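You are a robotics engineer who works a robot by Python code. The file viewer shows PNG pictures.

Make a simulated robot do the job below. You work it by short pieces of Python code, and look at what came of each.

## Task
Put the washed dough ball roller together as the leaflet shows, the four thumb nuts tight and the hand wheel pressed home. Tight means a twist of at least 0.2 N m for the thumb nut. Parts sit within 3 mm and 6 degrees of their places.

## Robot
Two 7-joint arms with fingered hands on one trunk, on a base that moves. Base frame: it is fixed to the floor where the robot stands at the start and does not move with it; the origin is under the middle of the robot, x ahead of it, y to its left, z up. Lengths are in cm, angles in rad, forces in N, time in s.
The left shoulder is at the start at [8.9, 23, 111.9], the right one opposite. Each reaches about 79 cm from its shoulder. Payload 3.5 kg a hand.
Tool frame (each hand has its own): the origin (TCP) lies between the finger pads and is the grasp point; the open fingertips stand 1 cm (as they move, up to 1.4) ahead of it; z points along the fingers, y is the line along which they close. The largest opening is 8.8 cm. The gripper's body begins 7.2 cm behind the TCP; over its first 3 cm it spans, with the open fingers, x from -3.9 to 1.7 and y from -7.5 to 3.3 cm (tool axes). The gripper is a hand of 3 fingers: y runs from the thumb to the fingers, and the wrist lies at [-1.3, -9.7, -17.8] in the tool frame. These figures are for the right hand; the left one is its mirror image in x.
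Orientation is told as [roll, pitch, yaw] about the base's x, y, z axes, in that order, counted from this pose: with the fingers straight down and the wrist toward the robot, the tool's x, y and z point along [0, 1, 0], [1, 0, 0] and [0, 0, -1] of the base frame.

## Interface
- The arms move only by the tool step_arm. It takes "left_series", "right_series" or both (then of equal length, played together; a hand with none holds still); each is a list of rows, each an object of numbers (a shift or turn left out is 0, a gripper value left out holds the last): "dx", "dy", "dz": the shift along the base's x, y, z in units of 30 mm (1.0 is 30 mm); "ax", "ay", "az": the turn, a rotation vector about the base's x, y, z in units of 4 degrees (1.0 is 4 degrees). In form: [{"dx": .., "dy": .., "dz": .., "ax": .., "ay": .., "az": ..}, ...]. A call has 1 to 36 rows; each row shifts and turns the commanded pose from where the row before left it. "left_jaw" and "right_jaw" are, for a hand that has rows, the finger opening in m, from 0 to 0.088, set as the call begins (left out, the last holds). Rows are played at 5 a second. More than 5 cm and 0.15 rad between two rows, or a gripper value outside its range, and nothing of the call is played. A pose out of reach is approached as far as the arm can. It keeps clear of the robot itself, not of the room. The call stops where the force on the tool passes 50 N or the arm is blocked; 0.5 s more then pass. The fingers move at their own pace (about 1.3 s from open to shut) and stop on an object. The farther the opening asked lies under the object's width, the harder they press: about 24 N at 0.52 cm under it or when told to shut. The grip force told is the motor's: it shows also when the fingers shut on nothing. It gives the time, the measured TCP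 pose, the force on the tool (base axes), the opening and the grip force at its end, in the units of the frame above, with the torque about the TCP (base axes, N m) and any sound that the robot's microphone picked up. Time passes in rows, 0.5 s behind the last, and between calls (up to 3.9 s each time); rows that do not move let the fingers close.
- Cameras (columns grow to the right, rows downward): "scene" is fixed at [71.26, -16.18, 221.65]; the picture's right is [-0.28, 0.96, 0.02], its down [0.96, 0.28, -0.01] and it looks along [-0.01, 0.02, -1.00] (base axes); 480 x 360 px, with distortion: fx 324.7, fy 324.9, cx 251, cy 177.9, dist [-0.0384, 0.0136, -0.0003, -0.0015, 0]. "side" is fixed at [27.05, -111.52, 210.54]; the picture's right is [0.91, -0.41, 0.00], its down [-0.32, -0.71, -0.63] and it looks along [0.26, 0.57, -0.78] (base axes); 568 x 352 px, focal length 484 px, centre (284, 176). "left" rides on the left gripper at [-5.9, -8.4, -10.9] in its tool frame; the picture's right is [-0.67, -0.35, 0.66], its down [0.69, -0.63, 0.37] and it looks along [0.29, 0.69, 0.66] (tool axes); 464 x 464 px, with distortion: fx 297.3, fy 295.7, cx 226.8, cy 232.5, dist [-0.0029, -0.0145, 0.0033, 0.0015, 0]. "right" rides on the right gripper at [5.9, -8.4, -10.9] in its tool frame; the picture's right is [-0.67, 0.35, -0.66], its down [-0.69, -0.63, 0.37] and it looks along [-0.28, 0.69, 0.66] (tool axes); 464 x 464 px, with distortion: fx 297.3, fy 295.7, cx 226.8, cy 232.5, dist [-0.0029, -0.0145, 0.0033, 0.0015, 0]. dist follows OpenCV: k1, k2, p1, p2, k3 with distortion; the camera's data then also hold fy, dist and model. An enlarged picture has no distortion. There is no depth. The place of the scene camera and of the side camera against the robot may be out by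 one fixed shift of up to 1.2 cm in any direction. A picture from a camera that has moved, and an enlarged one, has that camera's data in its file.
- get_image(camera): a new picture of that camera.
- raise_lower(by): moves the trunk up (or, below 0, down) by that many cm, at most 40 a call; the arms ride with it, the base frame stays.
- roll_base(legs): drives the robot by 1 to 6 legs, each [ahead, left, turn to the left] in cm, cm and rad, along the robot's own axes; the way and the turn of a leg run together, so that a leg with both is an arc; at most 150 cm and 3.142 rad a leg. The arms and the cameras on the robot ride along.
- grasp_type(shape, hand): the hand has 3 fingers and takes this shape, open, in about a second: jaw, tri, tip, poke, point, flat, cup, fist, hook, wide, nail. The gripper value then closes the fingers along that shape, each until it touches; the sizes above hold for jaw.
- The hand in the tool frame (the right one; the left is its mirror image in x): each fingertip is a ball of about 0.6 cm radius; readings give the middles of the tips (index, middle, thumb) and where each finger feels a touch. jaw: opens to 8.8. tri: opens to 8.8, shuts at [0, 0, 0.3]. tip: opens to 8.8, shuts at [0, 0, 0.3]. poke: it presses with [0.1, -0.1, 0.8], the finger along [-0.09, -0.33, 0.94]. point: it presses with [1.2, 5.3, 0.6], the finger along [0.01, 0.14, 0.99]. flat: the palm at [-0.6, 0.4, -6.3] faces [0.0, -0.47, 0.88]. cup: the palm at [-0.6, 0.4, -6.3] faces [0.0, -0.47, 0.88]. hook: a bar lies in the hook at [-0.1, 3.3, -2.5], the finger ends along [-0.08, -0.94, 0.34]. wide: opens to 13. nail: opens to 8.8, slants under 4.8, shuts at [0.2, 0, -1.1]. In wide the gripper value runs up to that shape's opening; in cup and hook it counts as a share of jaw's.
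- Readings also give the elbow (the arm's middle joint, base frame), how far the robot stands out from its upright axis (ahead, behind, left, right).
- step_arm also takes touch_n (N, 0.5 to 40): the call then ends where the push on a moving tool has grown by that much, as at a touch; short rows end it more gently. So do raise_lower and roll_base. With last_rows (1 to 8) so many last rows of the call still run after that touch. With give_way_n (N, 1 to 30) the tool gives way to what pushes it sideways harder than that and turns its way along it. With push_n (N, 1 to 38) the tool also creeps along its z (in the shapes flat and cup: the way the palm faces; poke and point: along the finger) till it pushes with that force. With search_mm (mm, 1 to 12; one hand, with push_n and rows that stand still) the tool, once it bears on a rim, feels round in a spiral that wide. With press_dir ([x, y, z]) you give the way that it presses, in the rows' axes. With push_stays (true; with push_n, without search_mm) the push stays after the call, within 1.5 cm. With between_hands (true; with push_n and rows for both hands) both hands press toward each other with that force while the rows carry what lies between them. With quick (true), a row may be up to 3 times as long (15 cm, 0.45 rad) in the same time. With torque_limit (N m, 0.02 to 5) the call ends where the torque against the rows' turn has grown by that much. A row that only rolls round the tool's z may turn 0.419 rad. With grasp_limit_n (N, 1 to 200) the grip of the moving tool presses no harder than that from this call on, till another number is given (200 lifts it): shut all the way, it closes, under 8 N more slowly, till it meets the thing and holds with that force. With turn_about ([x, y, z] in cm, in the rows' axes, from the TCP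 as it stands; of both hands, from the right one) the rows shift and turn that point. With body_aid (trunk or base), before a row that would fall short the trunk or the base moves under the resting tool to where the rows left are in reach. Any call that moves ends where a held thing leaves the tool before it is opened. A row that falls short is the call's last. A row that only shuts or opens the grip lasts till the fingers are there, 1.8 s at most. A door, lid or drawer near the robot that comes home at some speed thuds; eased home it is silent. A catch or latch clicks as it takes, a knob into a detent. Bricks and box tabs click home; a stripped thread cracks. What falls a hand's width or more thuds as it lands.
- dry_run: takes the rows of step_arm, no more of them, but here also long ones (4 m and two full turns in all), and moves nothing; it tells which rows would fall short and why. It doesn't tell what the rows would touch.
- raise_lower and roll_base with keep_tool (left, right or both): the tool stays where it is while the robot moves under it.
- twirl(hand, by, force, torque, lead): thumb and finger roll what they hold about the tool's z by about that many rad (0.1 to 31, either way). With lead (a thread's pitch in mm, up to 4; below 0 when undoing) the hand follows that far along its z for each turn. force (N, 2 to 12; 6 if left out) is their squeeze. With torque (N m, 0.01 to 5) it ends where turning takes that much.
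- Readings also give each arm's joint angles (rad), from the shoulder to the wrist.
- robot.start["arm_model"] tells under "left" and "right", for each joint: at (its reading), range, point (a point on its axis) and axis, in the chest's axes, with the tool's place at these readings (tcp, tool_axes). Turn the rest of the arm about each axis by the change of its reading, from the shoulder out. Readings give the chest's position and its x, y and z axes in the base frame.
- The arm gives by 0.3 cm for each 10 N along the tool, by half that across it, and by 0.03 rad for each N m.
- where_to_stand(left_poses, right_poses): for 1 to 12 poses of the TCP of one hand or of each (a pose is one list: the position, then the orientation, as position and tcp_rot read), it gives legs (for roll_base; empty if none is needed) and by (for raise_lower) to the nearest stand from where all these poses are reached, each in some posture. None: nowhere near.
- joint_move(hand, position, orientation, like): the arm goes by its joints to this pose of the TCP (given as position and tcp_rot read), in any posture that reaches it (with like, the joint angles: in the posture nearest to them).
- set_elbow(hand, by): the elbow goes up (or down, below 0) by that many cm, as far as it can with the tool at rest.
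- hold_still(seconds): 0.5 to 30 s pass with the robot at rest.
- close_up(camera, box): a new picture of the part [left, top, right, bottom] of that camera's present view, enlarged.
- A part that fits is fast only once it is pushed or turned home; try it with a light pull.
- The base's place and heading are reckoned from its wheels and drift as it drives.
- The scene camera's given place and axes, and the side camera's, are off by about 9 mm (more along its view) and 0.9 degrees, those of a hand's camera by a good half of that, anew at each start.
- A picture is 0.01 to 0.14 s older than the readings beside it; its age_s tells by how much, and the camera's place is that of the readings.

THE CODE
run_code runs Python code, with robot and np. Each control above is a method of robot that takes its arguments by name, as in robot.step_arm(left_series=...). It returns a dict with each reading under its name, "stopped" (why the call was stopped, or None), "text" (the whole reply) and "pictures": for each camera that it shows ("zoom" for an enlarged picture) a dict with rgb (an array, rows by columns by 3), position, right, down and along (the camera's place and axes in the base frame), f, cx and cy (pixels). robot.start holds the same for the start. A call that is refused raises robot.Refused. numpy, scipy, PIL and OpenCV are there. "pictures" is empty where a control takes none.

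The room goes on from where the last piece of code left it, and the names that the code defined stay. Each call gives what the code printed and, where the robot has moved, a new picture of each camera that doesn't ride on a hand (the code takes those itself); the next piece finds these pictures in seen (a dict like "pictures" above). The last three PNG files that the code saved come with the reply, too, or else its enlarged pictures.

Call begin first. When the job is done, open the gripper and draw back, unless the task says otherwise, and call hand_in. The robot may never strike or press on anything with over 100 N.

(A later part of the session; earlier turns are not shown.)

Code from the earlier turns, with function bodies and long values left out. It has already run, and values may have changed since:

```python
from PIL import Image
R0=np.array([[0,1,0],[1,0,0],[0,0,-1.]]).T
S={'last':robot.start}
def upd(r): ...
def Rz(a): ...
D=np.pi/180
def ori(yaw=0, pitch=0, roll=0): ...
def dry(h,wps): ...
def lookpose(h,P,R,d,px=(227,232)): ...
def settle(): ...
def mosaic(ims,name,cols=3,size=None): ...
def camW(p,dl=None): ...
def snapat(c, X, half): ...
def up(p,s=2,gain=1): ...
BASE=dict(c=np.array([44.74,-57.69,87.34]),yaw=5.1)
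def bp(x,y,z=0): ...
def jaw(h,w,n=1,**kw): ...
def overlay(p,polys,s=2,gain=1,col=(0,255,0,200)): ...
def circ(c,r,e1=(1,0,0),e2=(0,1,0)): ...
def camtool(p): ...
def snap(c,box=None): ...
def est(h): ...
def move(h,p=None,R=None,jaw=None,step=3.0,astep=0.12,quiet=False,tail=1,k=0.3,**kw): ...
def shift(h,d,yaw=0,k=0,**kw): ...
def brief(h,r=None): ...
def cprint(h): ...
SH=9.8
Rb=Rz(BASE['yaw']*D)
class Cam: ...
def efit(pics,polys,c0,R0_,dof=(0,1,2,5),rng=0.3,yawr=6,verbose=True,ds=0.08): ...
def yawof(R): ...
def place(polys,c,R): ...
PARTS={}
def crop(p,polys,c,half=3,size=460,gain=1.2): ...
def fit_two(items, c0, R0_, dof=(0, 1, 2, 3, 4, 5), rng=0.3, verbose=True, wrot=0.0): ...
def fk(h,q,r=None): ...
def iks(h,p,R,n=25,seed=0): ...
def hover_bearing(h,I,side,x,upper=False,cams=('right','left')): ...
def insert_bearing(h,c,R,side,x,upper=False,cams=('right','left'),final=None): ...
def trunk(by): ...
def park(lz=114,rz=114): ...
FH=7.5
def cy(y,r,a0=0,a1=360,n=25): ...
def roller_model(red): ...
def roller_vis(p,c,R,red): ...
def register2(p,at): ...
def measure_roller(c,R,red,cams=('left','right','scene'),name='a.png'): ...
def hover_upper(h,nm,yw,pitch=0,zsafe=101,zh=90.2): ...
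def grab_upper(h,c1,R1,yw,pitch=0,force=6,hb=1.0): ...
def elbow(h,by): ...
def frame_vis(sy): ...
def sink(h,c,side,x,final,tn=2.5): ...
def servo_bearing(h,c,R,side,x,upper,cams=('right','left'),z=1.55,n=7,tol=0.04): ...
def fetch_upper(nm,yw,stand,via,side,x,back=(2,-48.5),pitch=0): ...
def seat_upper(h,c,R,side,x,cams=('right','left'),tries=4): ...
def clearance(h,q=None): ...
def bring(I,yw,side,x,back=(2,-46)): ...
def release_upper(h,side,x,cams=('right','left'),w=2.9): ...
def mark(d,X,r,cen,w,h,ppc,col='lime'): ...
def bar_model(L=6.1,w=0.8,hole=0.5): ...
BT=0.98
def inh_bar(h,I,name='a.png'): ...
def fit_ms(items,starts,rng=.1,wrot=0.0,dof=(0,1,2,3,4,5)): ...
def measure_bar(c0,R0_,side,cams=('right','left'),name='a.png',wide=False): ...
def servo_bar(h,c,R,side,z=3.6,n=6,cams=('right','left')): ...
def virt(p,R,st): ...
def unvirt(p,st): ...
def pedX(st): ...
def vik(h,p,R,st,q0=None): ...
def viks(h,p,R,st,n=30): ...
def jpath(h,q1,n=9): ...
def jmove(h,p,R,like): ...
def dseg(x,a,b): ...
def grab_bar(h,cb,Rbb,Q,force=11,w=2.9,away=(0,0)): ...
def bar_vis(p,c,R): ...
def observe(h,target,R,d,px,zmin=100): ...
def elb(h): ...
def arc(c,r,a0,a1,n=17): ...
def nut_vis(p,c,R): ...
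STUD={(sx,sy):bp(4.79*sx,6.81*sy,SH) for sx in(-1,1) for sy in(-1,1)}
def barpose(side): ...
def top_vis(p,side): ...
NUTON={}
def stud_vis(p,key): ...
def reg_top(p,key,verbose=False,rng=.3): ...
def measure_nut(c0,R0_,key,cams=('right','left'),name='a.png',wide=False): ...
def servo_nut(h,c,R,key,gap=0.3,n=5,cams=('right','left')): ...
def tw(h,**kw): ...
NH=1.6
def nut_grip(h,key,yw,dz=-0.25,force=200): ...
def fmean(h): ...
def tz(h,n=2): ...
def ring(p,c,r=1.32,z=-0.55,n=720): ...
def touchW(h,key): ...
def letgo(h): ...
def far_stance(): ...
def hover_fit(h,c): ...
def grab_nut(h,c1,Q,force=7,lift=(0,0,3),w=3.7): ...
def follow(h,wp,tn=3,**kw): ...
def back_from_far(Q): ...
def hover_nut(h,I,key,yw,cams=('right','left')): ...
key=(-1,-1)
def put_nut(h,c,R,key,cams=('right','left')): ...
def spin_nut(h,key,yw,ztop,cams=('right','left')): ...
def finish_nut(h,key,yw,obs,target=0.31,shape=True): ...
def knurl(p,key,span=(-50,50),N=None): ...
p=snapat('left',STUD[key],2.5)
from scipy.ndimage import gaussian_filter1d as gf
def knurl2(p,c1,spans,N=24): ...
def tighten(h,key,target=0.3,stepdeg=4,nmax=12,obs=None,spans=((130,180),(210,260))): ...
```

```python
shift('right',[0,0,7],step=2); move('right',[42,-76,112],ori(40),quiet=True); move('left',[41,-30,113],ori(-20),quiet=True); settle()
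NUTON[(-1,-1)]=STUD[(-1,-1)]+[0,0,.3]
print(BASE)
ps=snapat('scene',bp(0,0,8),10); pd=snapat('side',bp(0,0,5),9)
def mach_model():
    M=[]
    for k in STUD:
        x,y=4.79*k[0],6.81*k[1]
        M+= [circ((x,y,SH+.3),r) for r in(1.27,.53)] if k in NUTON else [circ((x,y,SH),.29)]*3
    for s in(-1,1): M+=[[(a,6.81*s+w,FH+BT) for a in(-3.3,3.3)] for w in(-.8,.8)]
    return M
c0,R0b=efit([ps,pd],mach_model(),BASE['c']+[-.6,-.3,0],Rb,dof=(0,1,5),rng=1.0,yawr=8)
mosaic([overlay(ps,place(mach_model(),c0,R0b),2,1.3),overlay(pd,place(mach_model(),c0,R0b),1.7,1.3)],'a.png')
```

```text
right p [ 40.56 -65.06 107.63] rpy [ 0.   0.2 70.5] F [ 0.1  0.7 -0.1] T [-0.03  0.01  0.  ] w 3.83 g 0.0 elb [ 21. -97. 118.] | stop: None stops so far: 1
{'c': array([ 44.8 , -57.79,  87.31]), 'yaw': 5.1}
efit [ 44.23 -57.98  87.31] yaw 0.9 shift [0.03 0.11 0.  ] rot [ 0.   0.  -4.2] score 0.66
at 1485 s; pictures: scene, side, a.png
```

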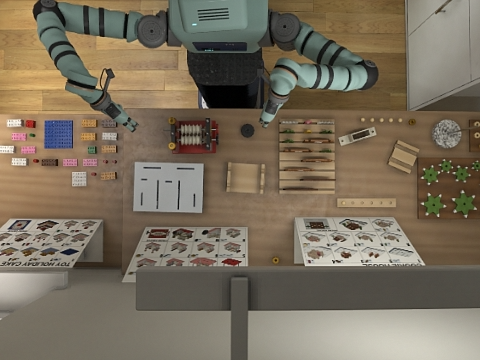

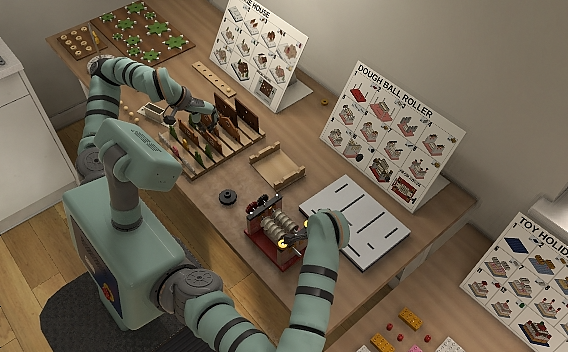

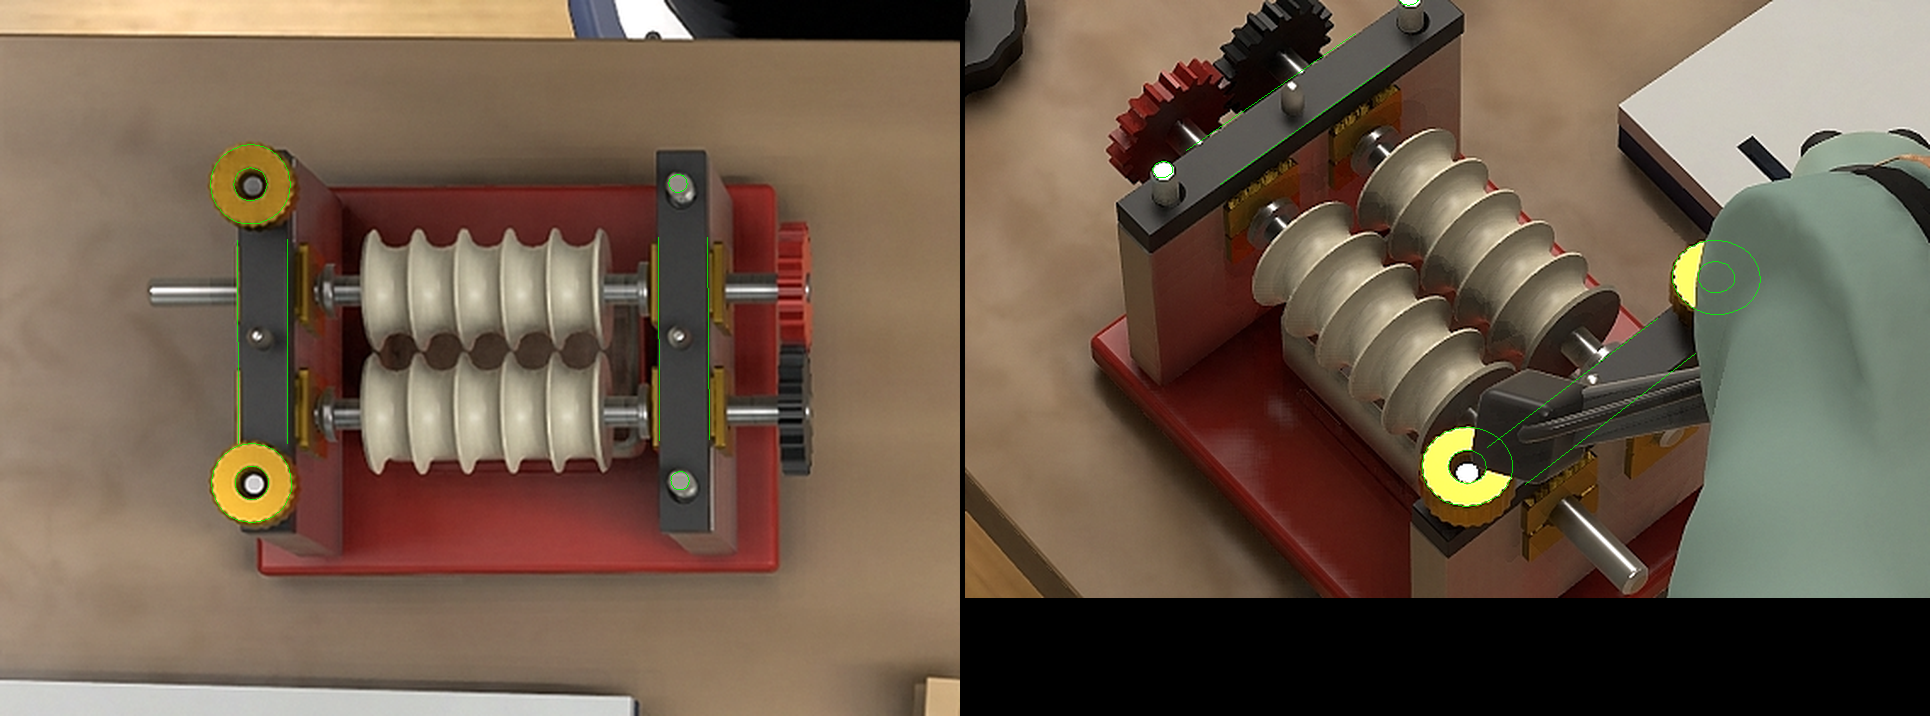

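```python
def set_base(c0,R0b):
    global Rb
    BASE['c']=np.array(c0); BASE['yaw']=float(yawof(R0b)); Rb=Rz(BASE['yaw']*D)
    for k in STUD: STUD[k]=bp(4.79*k[0],6.81*k[1],SH)
    for k in NUTON: NUTON[k]=STUD[k]+[0,0,.3]
BASE0=dict(BASE); set_base(c0,R0b)
park(); far_stance()
n=PARTS['N3'][0]; Q=ori(28)
wp=[([70,-24,106],Q),([83,-25,97],Q),([n[0]-.8,n[1]-.3,92],Q),([n[0],n[1],90.5],Q),([n[0],n[1],87.1],Q)]
t=dry('right',wp); print(t)
if 'every row' in t and follow('right',wp[:3],jaw=3.7):
    c1=hover_fit('right',n); print(c1)
    ps=snapat('scene',n+[-6,0,8],12); mosaic([S['img'],up(snap('right'),1.3,1.3),up(ps,1.3,1.4)],'a.png')
```

```text
robot [  1.149 -14.889   0.739]
reloc [-0.131 -0.508 -0.005] [('r', 'B00'), ('r', 'B01'), ('r', 'B02')] rms 0.17 robot [  1.009 -15.185   0.734]
robot [  7.428 -15.021   0.729]
reloc [-0.001  0.156 -0.002] [('r', 'B00'), ('r', 'B01'), ('r', 'B02'), ('r', 'B12')] rms 0.13 robot [  7.418 -14.785   0.727]
ped 29.58172424664132
every row is in reach
right fingertips at the last pose, as now bent (base frame): [[99.3, 4.4, 86.9], [100.4, 3.2, 86.9], [96.2, 0.3, 86.9]]
right p [ 70.17 -23.99 105.83] rpy [-0.2  0.2 28. ] F [0.1 0.5 0.3] T [0.   0.01 0.01] w 3.74 g 0.1 elb [ 41. -50. 124.] | stop: None stops so far: 1
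right p [ 83.02 -25.01  97.03] rpy [-0.1  0.2 28. ] F [ 0.5 -0.   0.4] T [ 0.01 -0.01 -0.01] w 3.74 g 0.1 elb [ 51. -46. 119.] | stop: None stops so far: 1
right p [ 93.81 -24.17  91.96] rpy [ 0.   0.2 27.9] F [ 0.4 -0.   1.1] T [-0.02  0.01 -0.03] w 3.74 g 0.0 elb [ 58. -38. 112.] | stop: None stops so far: 1
fit shift [-0.1  -0.29  0.  ] rot [0. 0. 0.] score 0.49
[ 94.712 -24.238  87.48 ]
at 1513 s; pictures: scene, side, a.png
```

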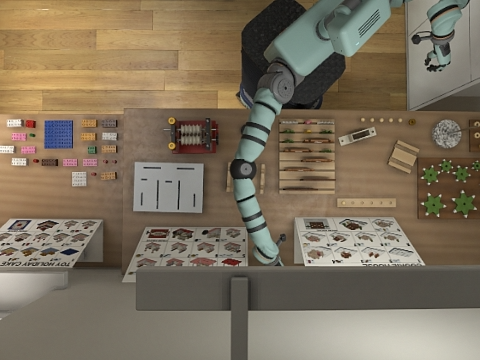

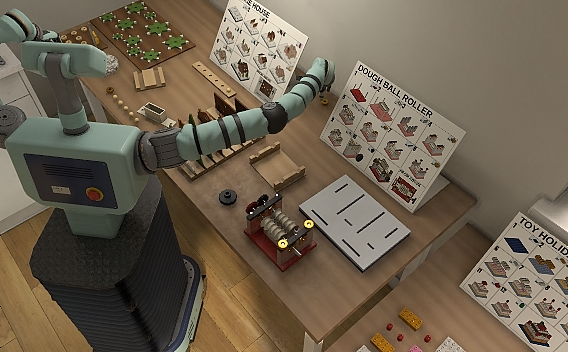

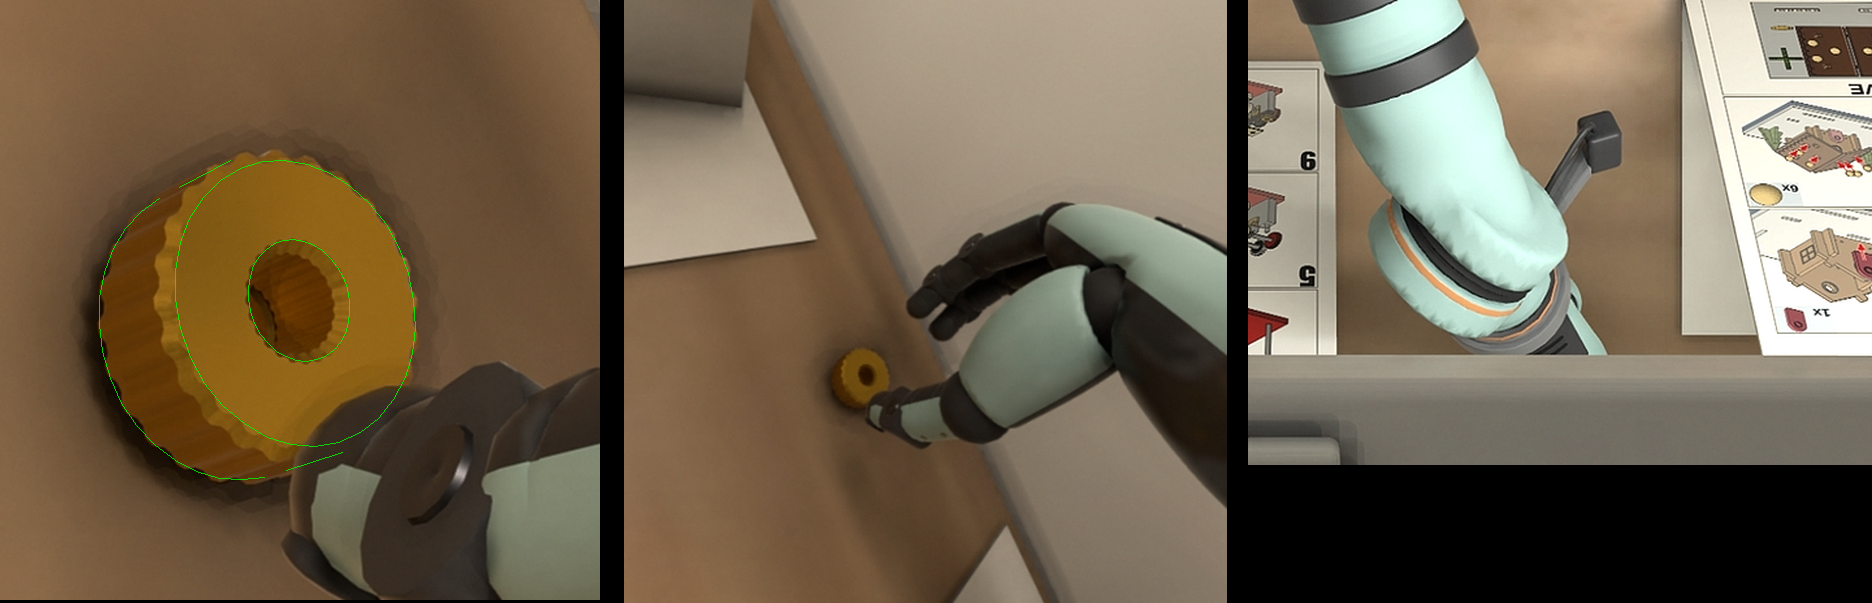

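```python
INH=grab_nut('right',c1,Q,lift=(-.8,0,3)); brief('right')
if INH is not None:
    S['img2']=Image.open('a.png').copy()
    back_from_far(Q)
    key=(1,1)
    Q=ori(90.9); P=STUD[key]+[0,0,NH+1.0]
    print(dry('right',[(P+[0,0,7],Q),(P-[0,0,2.5],Q)]).split('\n')[0])
    for R_l,d,px in[(ori(-35,-10),33,(330,190)),(ori(-50,-10),33,(330,190)),(ori(-20,-10),33,(330,190)),(ori(-60,0),33,(330,190))]:
        q=lookpose('left',bp(2,6.8,9.8),R_l,d,px); print(np.round(q),dry('left',[(q,R_l)]).split('\n')[0])
```

```text
fit shift [-0.02  0.03  0.  ] rot [0. 0. 0.] score 0.5
refit [-0.072  0.032  0.   ]
right touch [[0.67, 1.19, 0.37], [-0.5, 1.08, 0.37], [0.01, -1.3, 0.21]] tips [[0.7, 1.6, 0.39], [-0.73, 1.49, 0.29], [-0.05, -1.82, 0.34]]
right p [ 94.76 -24.4   87.33] rpy [ 0.1 -0.1 27.9] F [-0.1  0.4  0. ] T [ 0.01 -0.    0.03] w 1.98 g 4.9 elb [ 59. -36. 109.] | stop: None stops so far: 1
right touch [[0.71, 1.18, 0.31], [-0.46, 1.09, 0.31], [0.05, -1.33, 0.31]] tips [[0.7, 1.6, 0.39], [-0.73, 1.49, 0.29], [-0.05, -1.82, 0.34]]
fit shift [-0.04  0.11  0.  ] rot [0. 0. 0.] score 0.53
in hand [ 0.12   0.016 -0.26 ]
right p [ 93.78 -24.25  90.27] rpy [ 0.1 -0.2 27.9] F [ 0.3 -0.1 -0.4] T [ 0.    0.01 -0.02] w 1.97 g 5.0 elb [ 58. -38. 111.] | stop: None stops so far: 1
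robot [  2.395 -15.285   0.005]
robot [  1.563 -46.255  -0.01 ]
right touch [[0.7, 1.13, 0.36], [-0.57, 0.97, 0.28], [0.12, -1.33, 0.26]] tips [[0.78, 1.52, 0.42], [-0.68, 1.41, 0.36], [0.08, -1.82, 0.31]]
reloc [0.257 0.714 0.006] [('l', 'A01'), ('l', 'A02'), ('l', 'A12'), ('l', 'B30'), ('r', 'A02'), ('r', 'A10'), ('r', 'A11'), ('r', 'A12'), ('r', 'A20'), ('r', 'A21'), ('r', 'A22'), ('r', 'A30'), ('r', 'A31'), ('r', 'A32'), ('r', 'P2'), ('r', 'P3')] rms 0.23 robot [  1.831 -45.823  -0.003]
every row is in reach
[ 38. -37. 110.] every row is in reach
[ 42. -35. 110.] every row is in reach
[ 35. -39. 110.] left hand would fall short: row 2 (row 2: joint 4, 6 at its end (1 is at the shoulder); short by 4.7 cm and 0.14 rad; another posture of the arm reaches the last pose; with body_aid the robot looks for a place from which the rows are in reach)
[ 46. -37. 112.] every row is in reach
at 1548 s; pictures: scene, side, a.png
```

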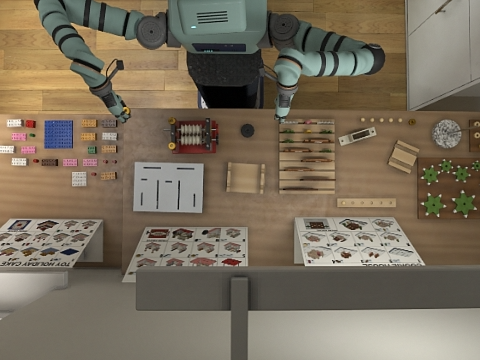

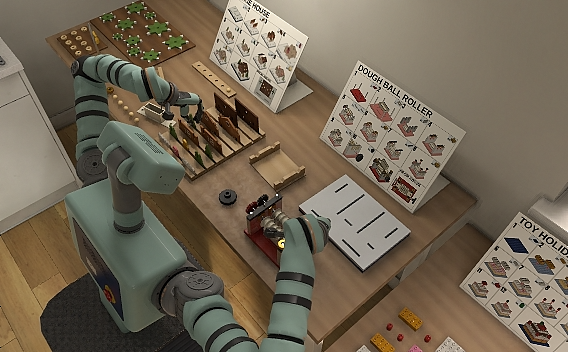

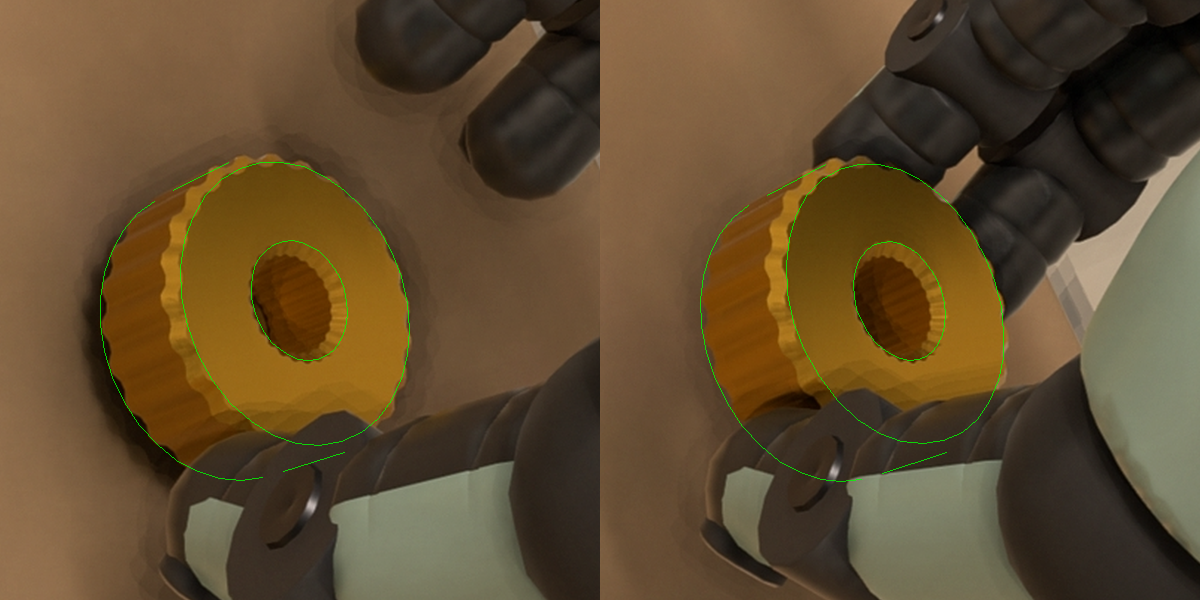

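```python
print(observe('left',bp(2,6.8,9.8),ori(-35,-10),33,(330,190))); brief('left')
c,R=hover_nut('right',INH,key,90.9); brief('right')
```

```text
True
left p [ 38.49 -36.82 109.73] rpy [  0.1 -10.  -35.2] F [-0.3  0.2 -0.3] T [-0.    0.03  0.02] w 0.53 g 0.1 elb [ 32.  -1. 117.] | stop: None stops so far: 1
right p [ 49.06 -50.9   99.48] rpy [ 0.2  0.2 91. ] F [ 0.1  0.1 -0.5] T [-0.04  0.   -0.01] w 1.9 g 6.6 elb [ 37. -84. 107.] | stop: None stops so far: 1
[1.419, 0.885, -0.775, 1.819, 2.25, -1.599, 0.087]
reg right [-0.05  0.05  0.  ] reg left [-0.15  0.07  0.  ] score 0.63 [np.float64(0.65), np.float64(0.62)]
bottom rel [-0.06  0.08  1.02] top rel [-0.06  0.1   2.62] axis [-0.1  0.7]
right p [ 49.05 -50.9   99.49] rpy [ 0.2  0.2 91. ] F [-0.2  0.2 -0.8] T [-0.01 -0.01  0.02] w 1.9 g 7.2 elb [ 37. -84. 107.] | stop: None stops so far: 1
at 1557 s; pictures: scene, side, a.png
```

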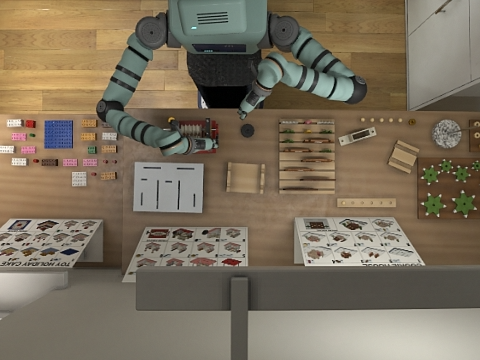

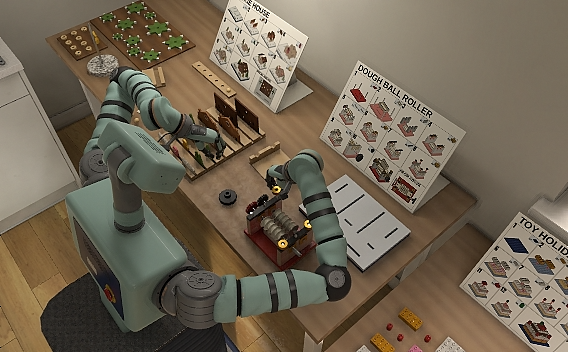

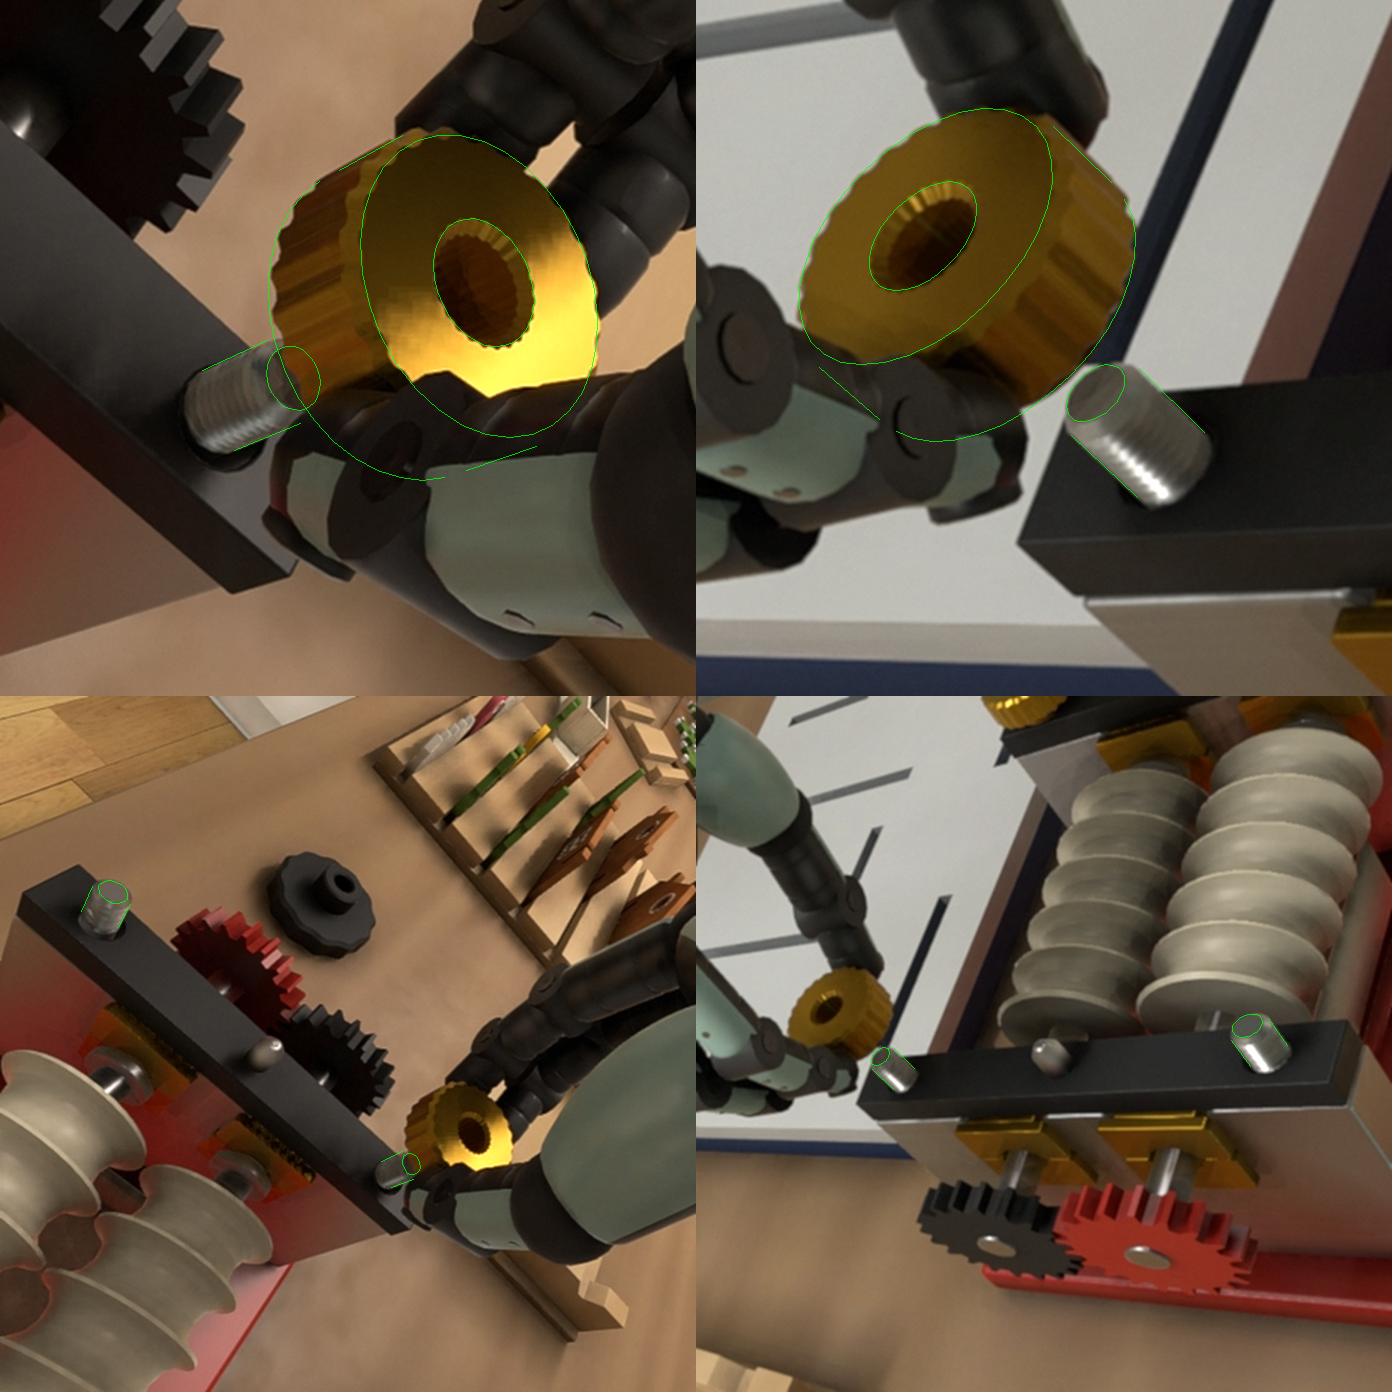

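```python
c,R,ok=put_nut('right',c,R,key); print(ok)
if ok:
    jaw('right',3.8,n=2); shift('right',[0,0,3.5],step=1,quiet=True); elbow('right',7); shift('right',[0,0,-3.3],step=1,quiet=True) if False else None
    def spin_nut(h,key,yw,ztop,cams=('right','left'),up_first=True):
        if up_first: jaw(h,3.8,n=2); shift(h,[0,0,3.5],step=1,quiet=True)
        upd(robot.grasp_type(shape='tip',hand=h))
        Q=ori(yw); top=np.array([*STUD[key][:2],ztop]); P=top+[0,0,-0.2]
        move(h,P+[0,0,3.2],Q,jaw=3.6,quiet=True); jaw(h,3.6,n=2); settle()
        p=snapat(h,top,3); c1,_=fit_two([(p,nut_vis(p,top,np.eye(3)))],top,np.eye(3),dof=(0,1),rng=.4); P2=P+(c1-top)*.6+(est(h)[0]-camtool(p)[0])*[.3,.3,0]
        r=move(h,P2,Q,step=.5,touch_n=2.5,k=0)
        if r['stopped']: cprint(h); return None
        tot=0
        for i in range(3):
            r=tw(h,by=15 if i==0 else 12,force=5,torque=0.08,lead=1.5); tot+=r['fingers rolled']
            if r['stopped'] or np.linalg.norm(est(h)[0][:2]-STUD[key][:2])>0.6: break
        settle(); cprint(h); print('total',tot)
        return measure_nut(STUD[key]+[0,0,0.35],np.eye(3),key,cams=cams)
    c,R=spin_nut('right',key,90.9,c[2],up_first=False)
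```

```text
reg right [-0.11 -0.01  0.  ] reg left [-0.18  0.1   0.  ] score 0.63 [np.float64(0.65), np.float64(0.61)]
bottom rel [ 0.05 -0.05  0.29] top rel [ 0.04 -0.04  1.89] axis [-0.1  0.4]
aligned [-0.05  0.05 -0.04] 0.4
right p [ 49.03 -51.17  98.41] rpy [ 0.2  0.1 91. ] F [ 0.8  1.  -1. ] T [-0.02 -0.   -0.02] w 1.91 g 7.1 elb [ 37. -85. 107.] | stop: stopped in row 6 (right hand): the force on the tool changed by as much as was asked stops so far: 1
dz -0.28140153984469407
right touch [[0.67, 1.2, 0.28], [-0.5, 0.98, 0.3], [0.2, -1.37, 0.28]] tips [[0.78, 1.61, 0.32], [-0.72, 1.41, 0.33], [0.16, -1.8, 0.31]]
reg right [-0.08 -0.05  0.  ] reg left [-0.11  0.02  0.  ] score 0.63 [np.float64(0.65), np.float64(0.61)]
bottom rel [ 0.03 -0.05 -0.06] top rel [ 0.03 -0.05  1.54] axis [-0.  0.]
False
at 1560 s; pictures: scene, side, a.png
```

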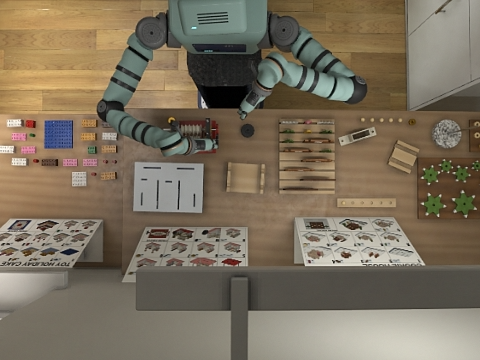

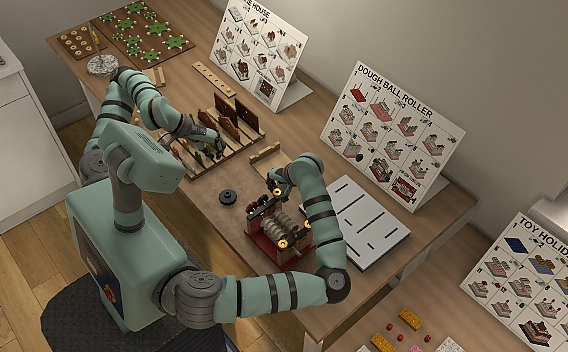

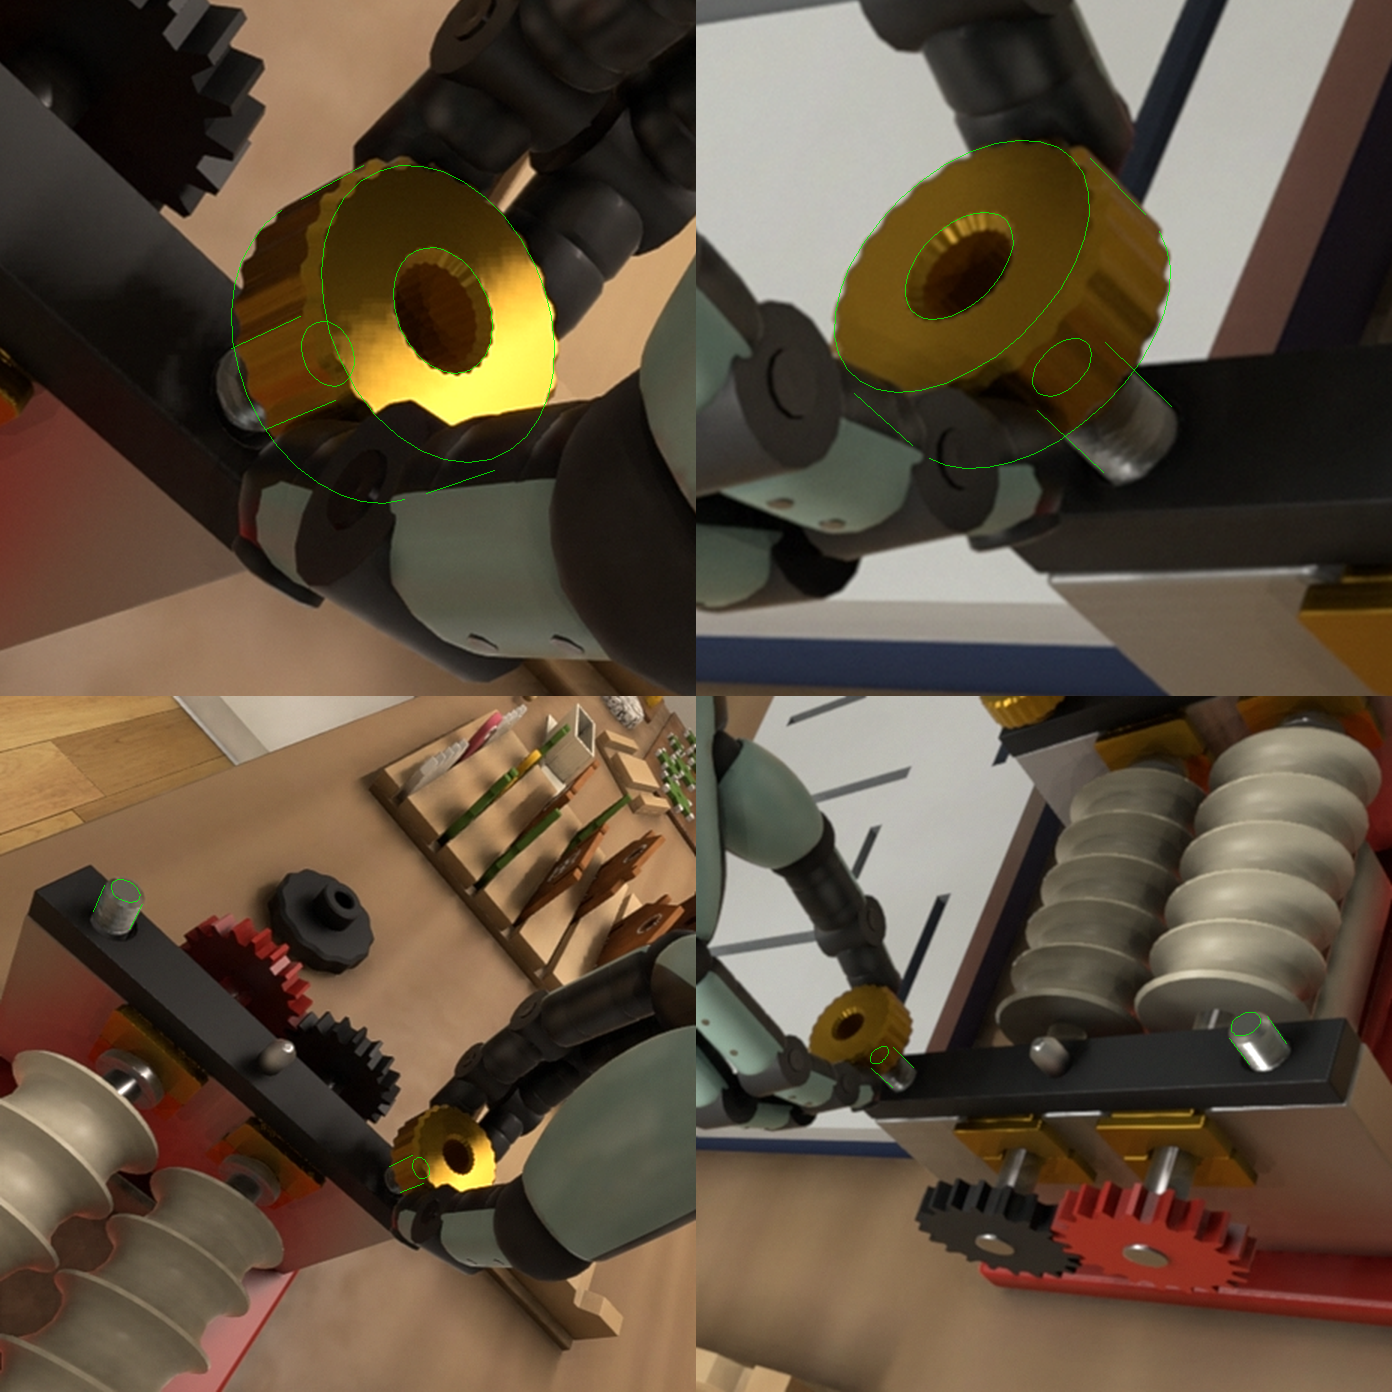

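```python
shift('right',[0,0.04,0],quiet=True)
z0=est('right')[0][2]; r=shift('right',[0,0,-0.8],step=.1,touch_n=3.2,tail=0); dz=est('right')[0][2]-z0; print('dz',dz); settle(); cprint('right')
c,R=measure_nut(c+[0,0,dz],R,key)
```

```text
right p [ 49.04 -51.06  97.76] rpy [ 0.2  0.1 91. ] F [-1.2  2.2 -1.3] T [0.05 0.04 0.  ] w 1.9 g 7.4 elb [ 37. -85. 106.] | stop: stopped in row 8 (right hand): the force on the tool changed by as much as was asked stops so far: 1
dz -0.6499999999999915
right touch [[0.7, 1.3, 0.4], [-0.49, 1.1, 0.34], [0.23, -1.29, 0.26]] tips [[0.84, 1.57, 0.41], [-0.72, 1.41, 0.33], [0.09, -1.73, 0.29]]
reg right [ 0.05 -0.25  0.  ] reg left [-0.27  0.21  0.  ] score 0.53 [np.float64(0.53), np.float64(0.53)]
bottom rel [-0.19  0.09 -0.39] top rel [-0.21  0.04  1.21] axis [-0.6 -1.9]
at 1563 s; pictures: scene, side, a.png
```

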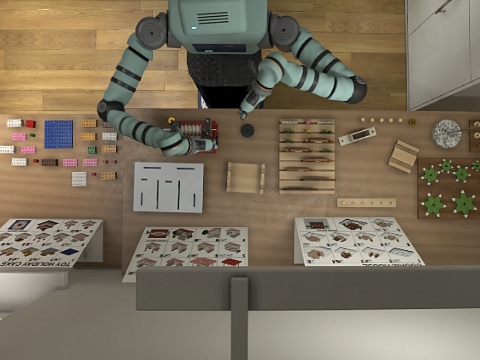

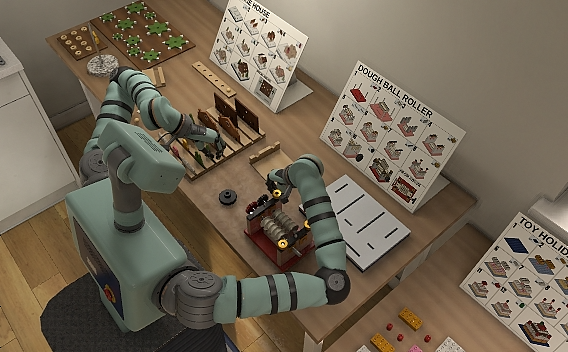

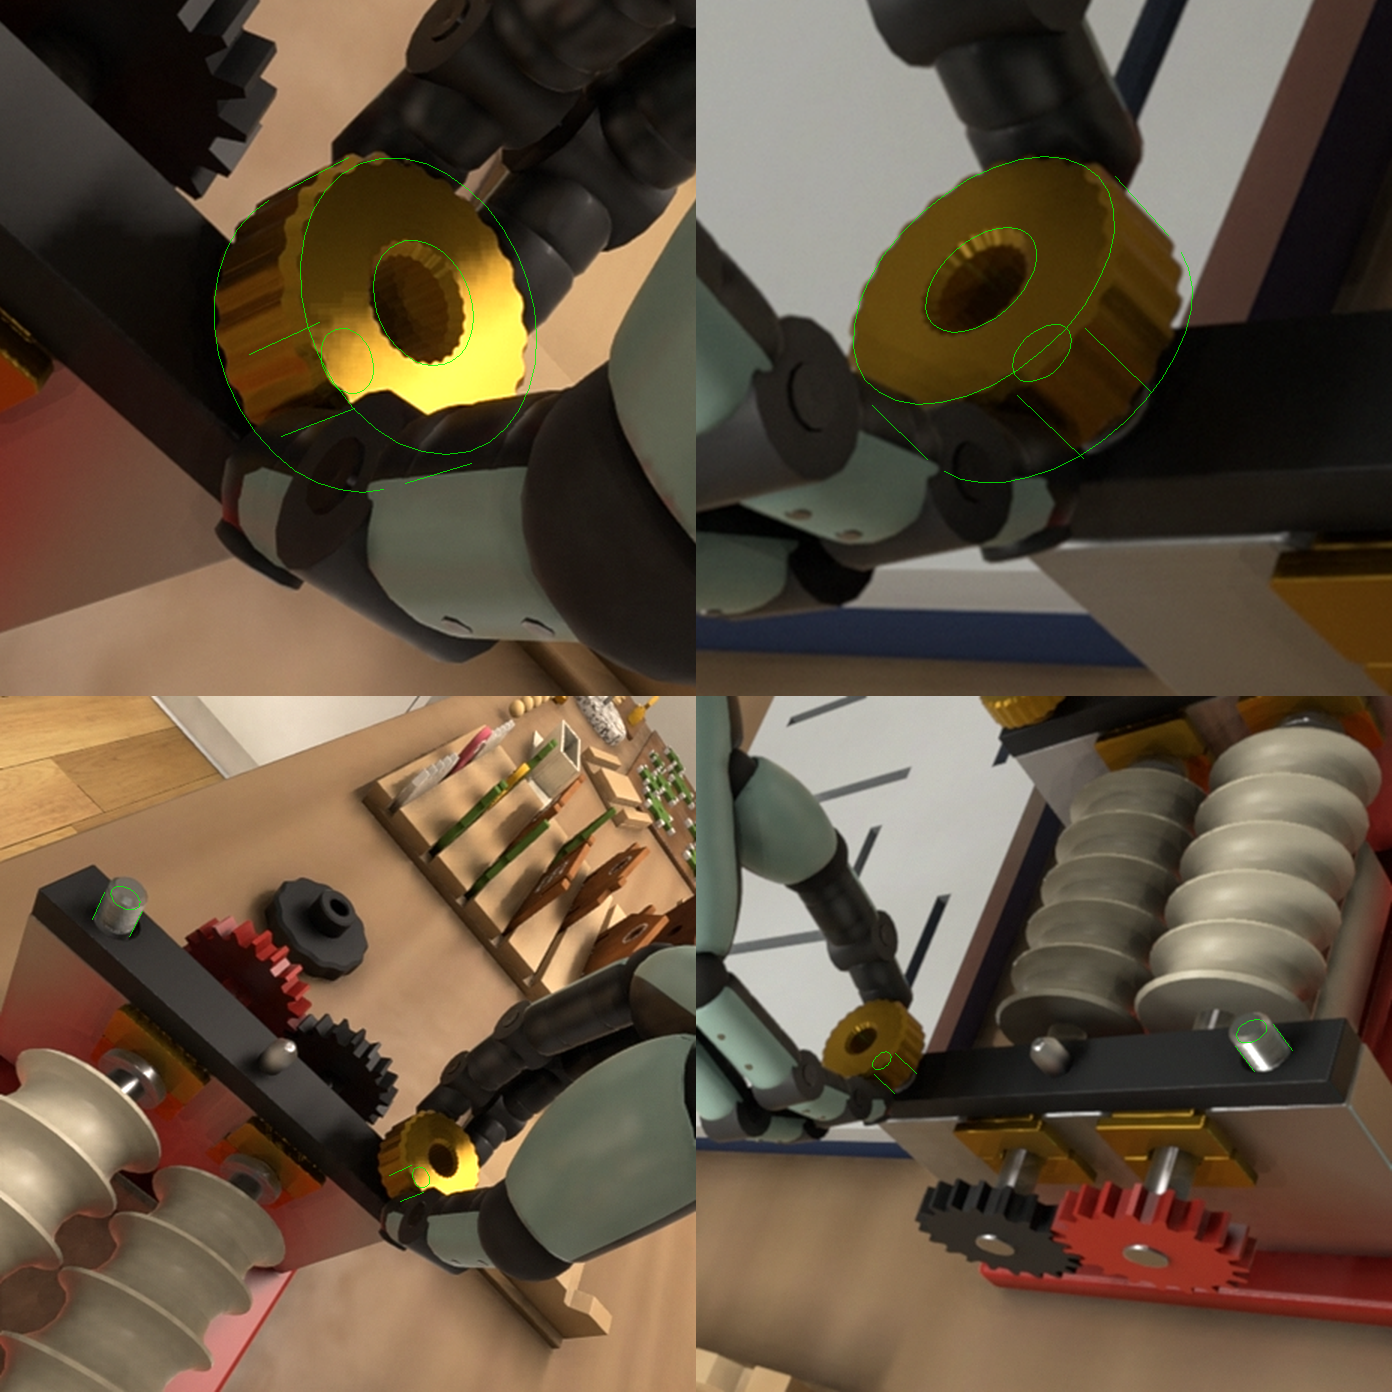

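```python
def spin_nut(h,key,yw,ztop,cams=('right','left'),up_first=True):
    if up_first: jaw(h,3.8,n=2); shift(h,[0,0,3.5],step=1,quiet=True)
    upd(robot.grasp_type(shape='tip',hand=h))
    Q=ori(yw); top=np.array([*STUD[key][:2],ztop]); P=top+[0,0,-0.2]
    move(h,P+[0,0,3.2],Q,jaw=3.6,quiet=True); jaw(h,3.6,n=2); settle()
    p=snapat(h,top,3); c1,_=fit_two([(p,nut_vis(p,top,np.eye(3)))],top,np.eye(3),dof=(0,1),rng=.4); P2=P+(c1-top)*.6+(est(h)[0]-camtool(p)[0])*[.3,.3,0]
    r=move(h,P2,Q,step=.5,touch_n=2.5,k=0)
    if r['stopped']: cprint(h); return None
    tot=0
    for i in range(3):
        r=tw(h,by=15 if i==0 else 12,force=5,torque=0.08,lead=1.5); tot+=r['fingers rolled']
        if r['stopped'] or np.linalg.norm(est(h)[0][:2]-STUD[key][:2])>0.6: break
    settle(); cprint(h); print('total',tot)
    return measure_nut(STUD[key]+[0,0,0.35],np.eye(3),key,cams=cams)
jaw('right',3.8,n=2); shift('right',[0,0,3.5],step=1,quiet=True); elbow('right',7)
c,R=spin_nut('right',key,90.9,STUD[key][2]+0.87,up_first=False)
```

```text
right p [ 48.9  -51.2  101.33] rpy [ 0.2  0.1 91. ] F [ 0.6 -0.3 -0.3] T [ 0.02  0.   -0.03] w 3.65 g 0.0 elb [ 36. -86. 115.] | stop: None stops so far: 1
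fit shift [-0.05  0.08  0.  ] rot [0. 0. 0.] score 0.77
right p [ 48.96 -51.01  97.77] rpy [-0.1 -0.1 90.7] F [-0.2  0.3 -0.8] T [-0.01  0.02 -0.03] w 3.6 g 0.0 elb [ 36. -86. 114.] | stop: None stops so far: 1
stops so far: 1 | fingers rolled: 15.01 | strokes: 22
right p [ 48.99 -51.06  97.52] rpy [-0.1 -0.1 90.7] F [-0.  -0.5 -0. ] T [-0.01  0.01  0.03] w 2.57 g 0.0 elb [ 36. -86. 113.] | stop: None stops so far: 1 fingers rolled: 15.01 strokes: 22
stops so far: 1 | fingers rolled: 5.428 | strokes: 8 | stopped: the twist at the wrist rose to the torque asked for
right p [ 49.05 -51.05  97.41] rpy [ 0.  -0.3 90.2] F [-0.8  0.5  0.3] T [0.01 0.02 0.01] w 4.29 g 0.1 elb [ 36. -86. 113.] | stop: the twist at the wrist rose to the torque asked for stops so far: 1 fingers rolled: 5.428 strokes: 8 stopped: the twist at the wrist rose to the torque asked for
right touch None tips [[0.0, 2.73, 0.33], [-0.74, -0.45, -3.95], [0.06, -2.73, 0.27]]
total 20.438
reg right [-0.08  0.07  0.  ] reg left [-0.09  0.    0.  ] score 0.66 [np.float64(0.67), np.float64(0.65)]
bottom rel [ 0.02  0.01 -1.23] top rel [0.03 0.   0.37] axis [ 0.2 -0.2]
at 1649 s; pictures: scene, side, a.png
```

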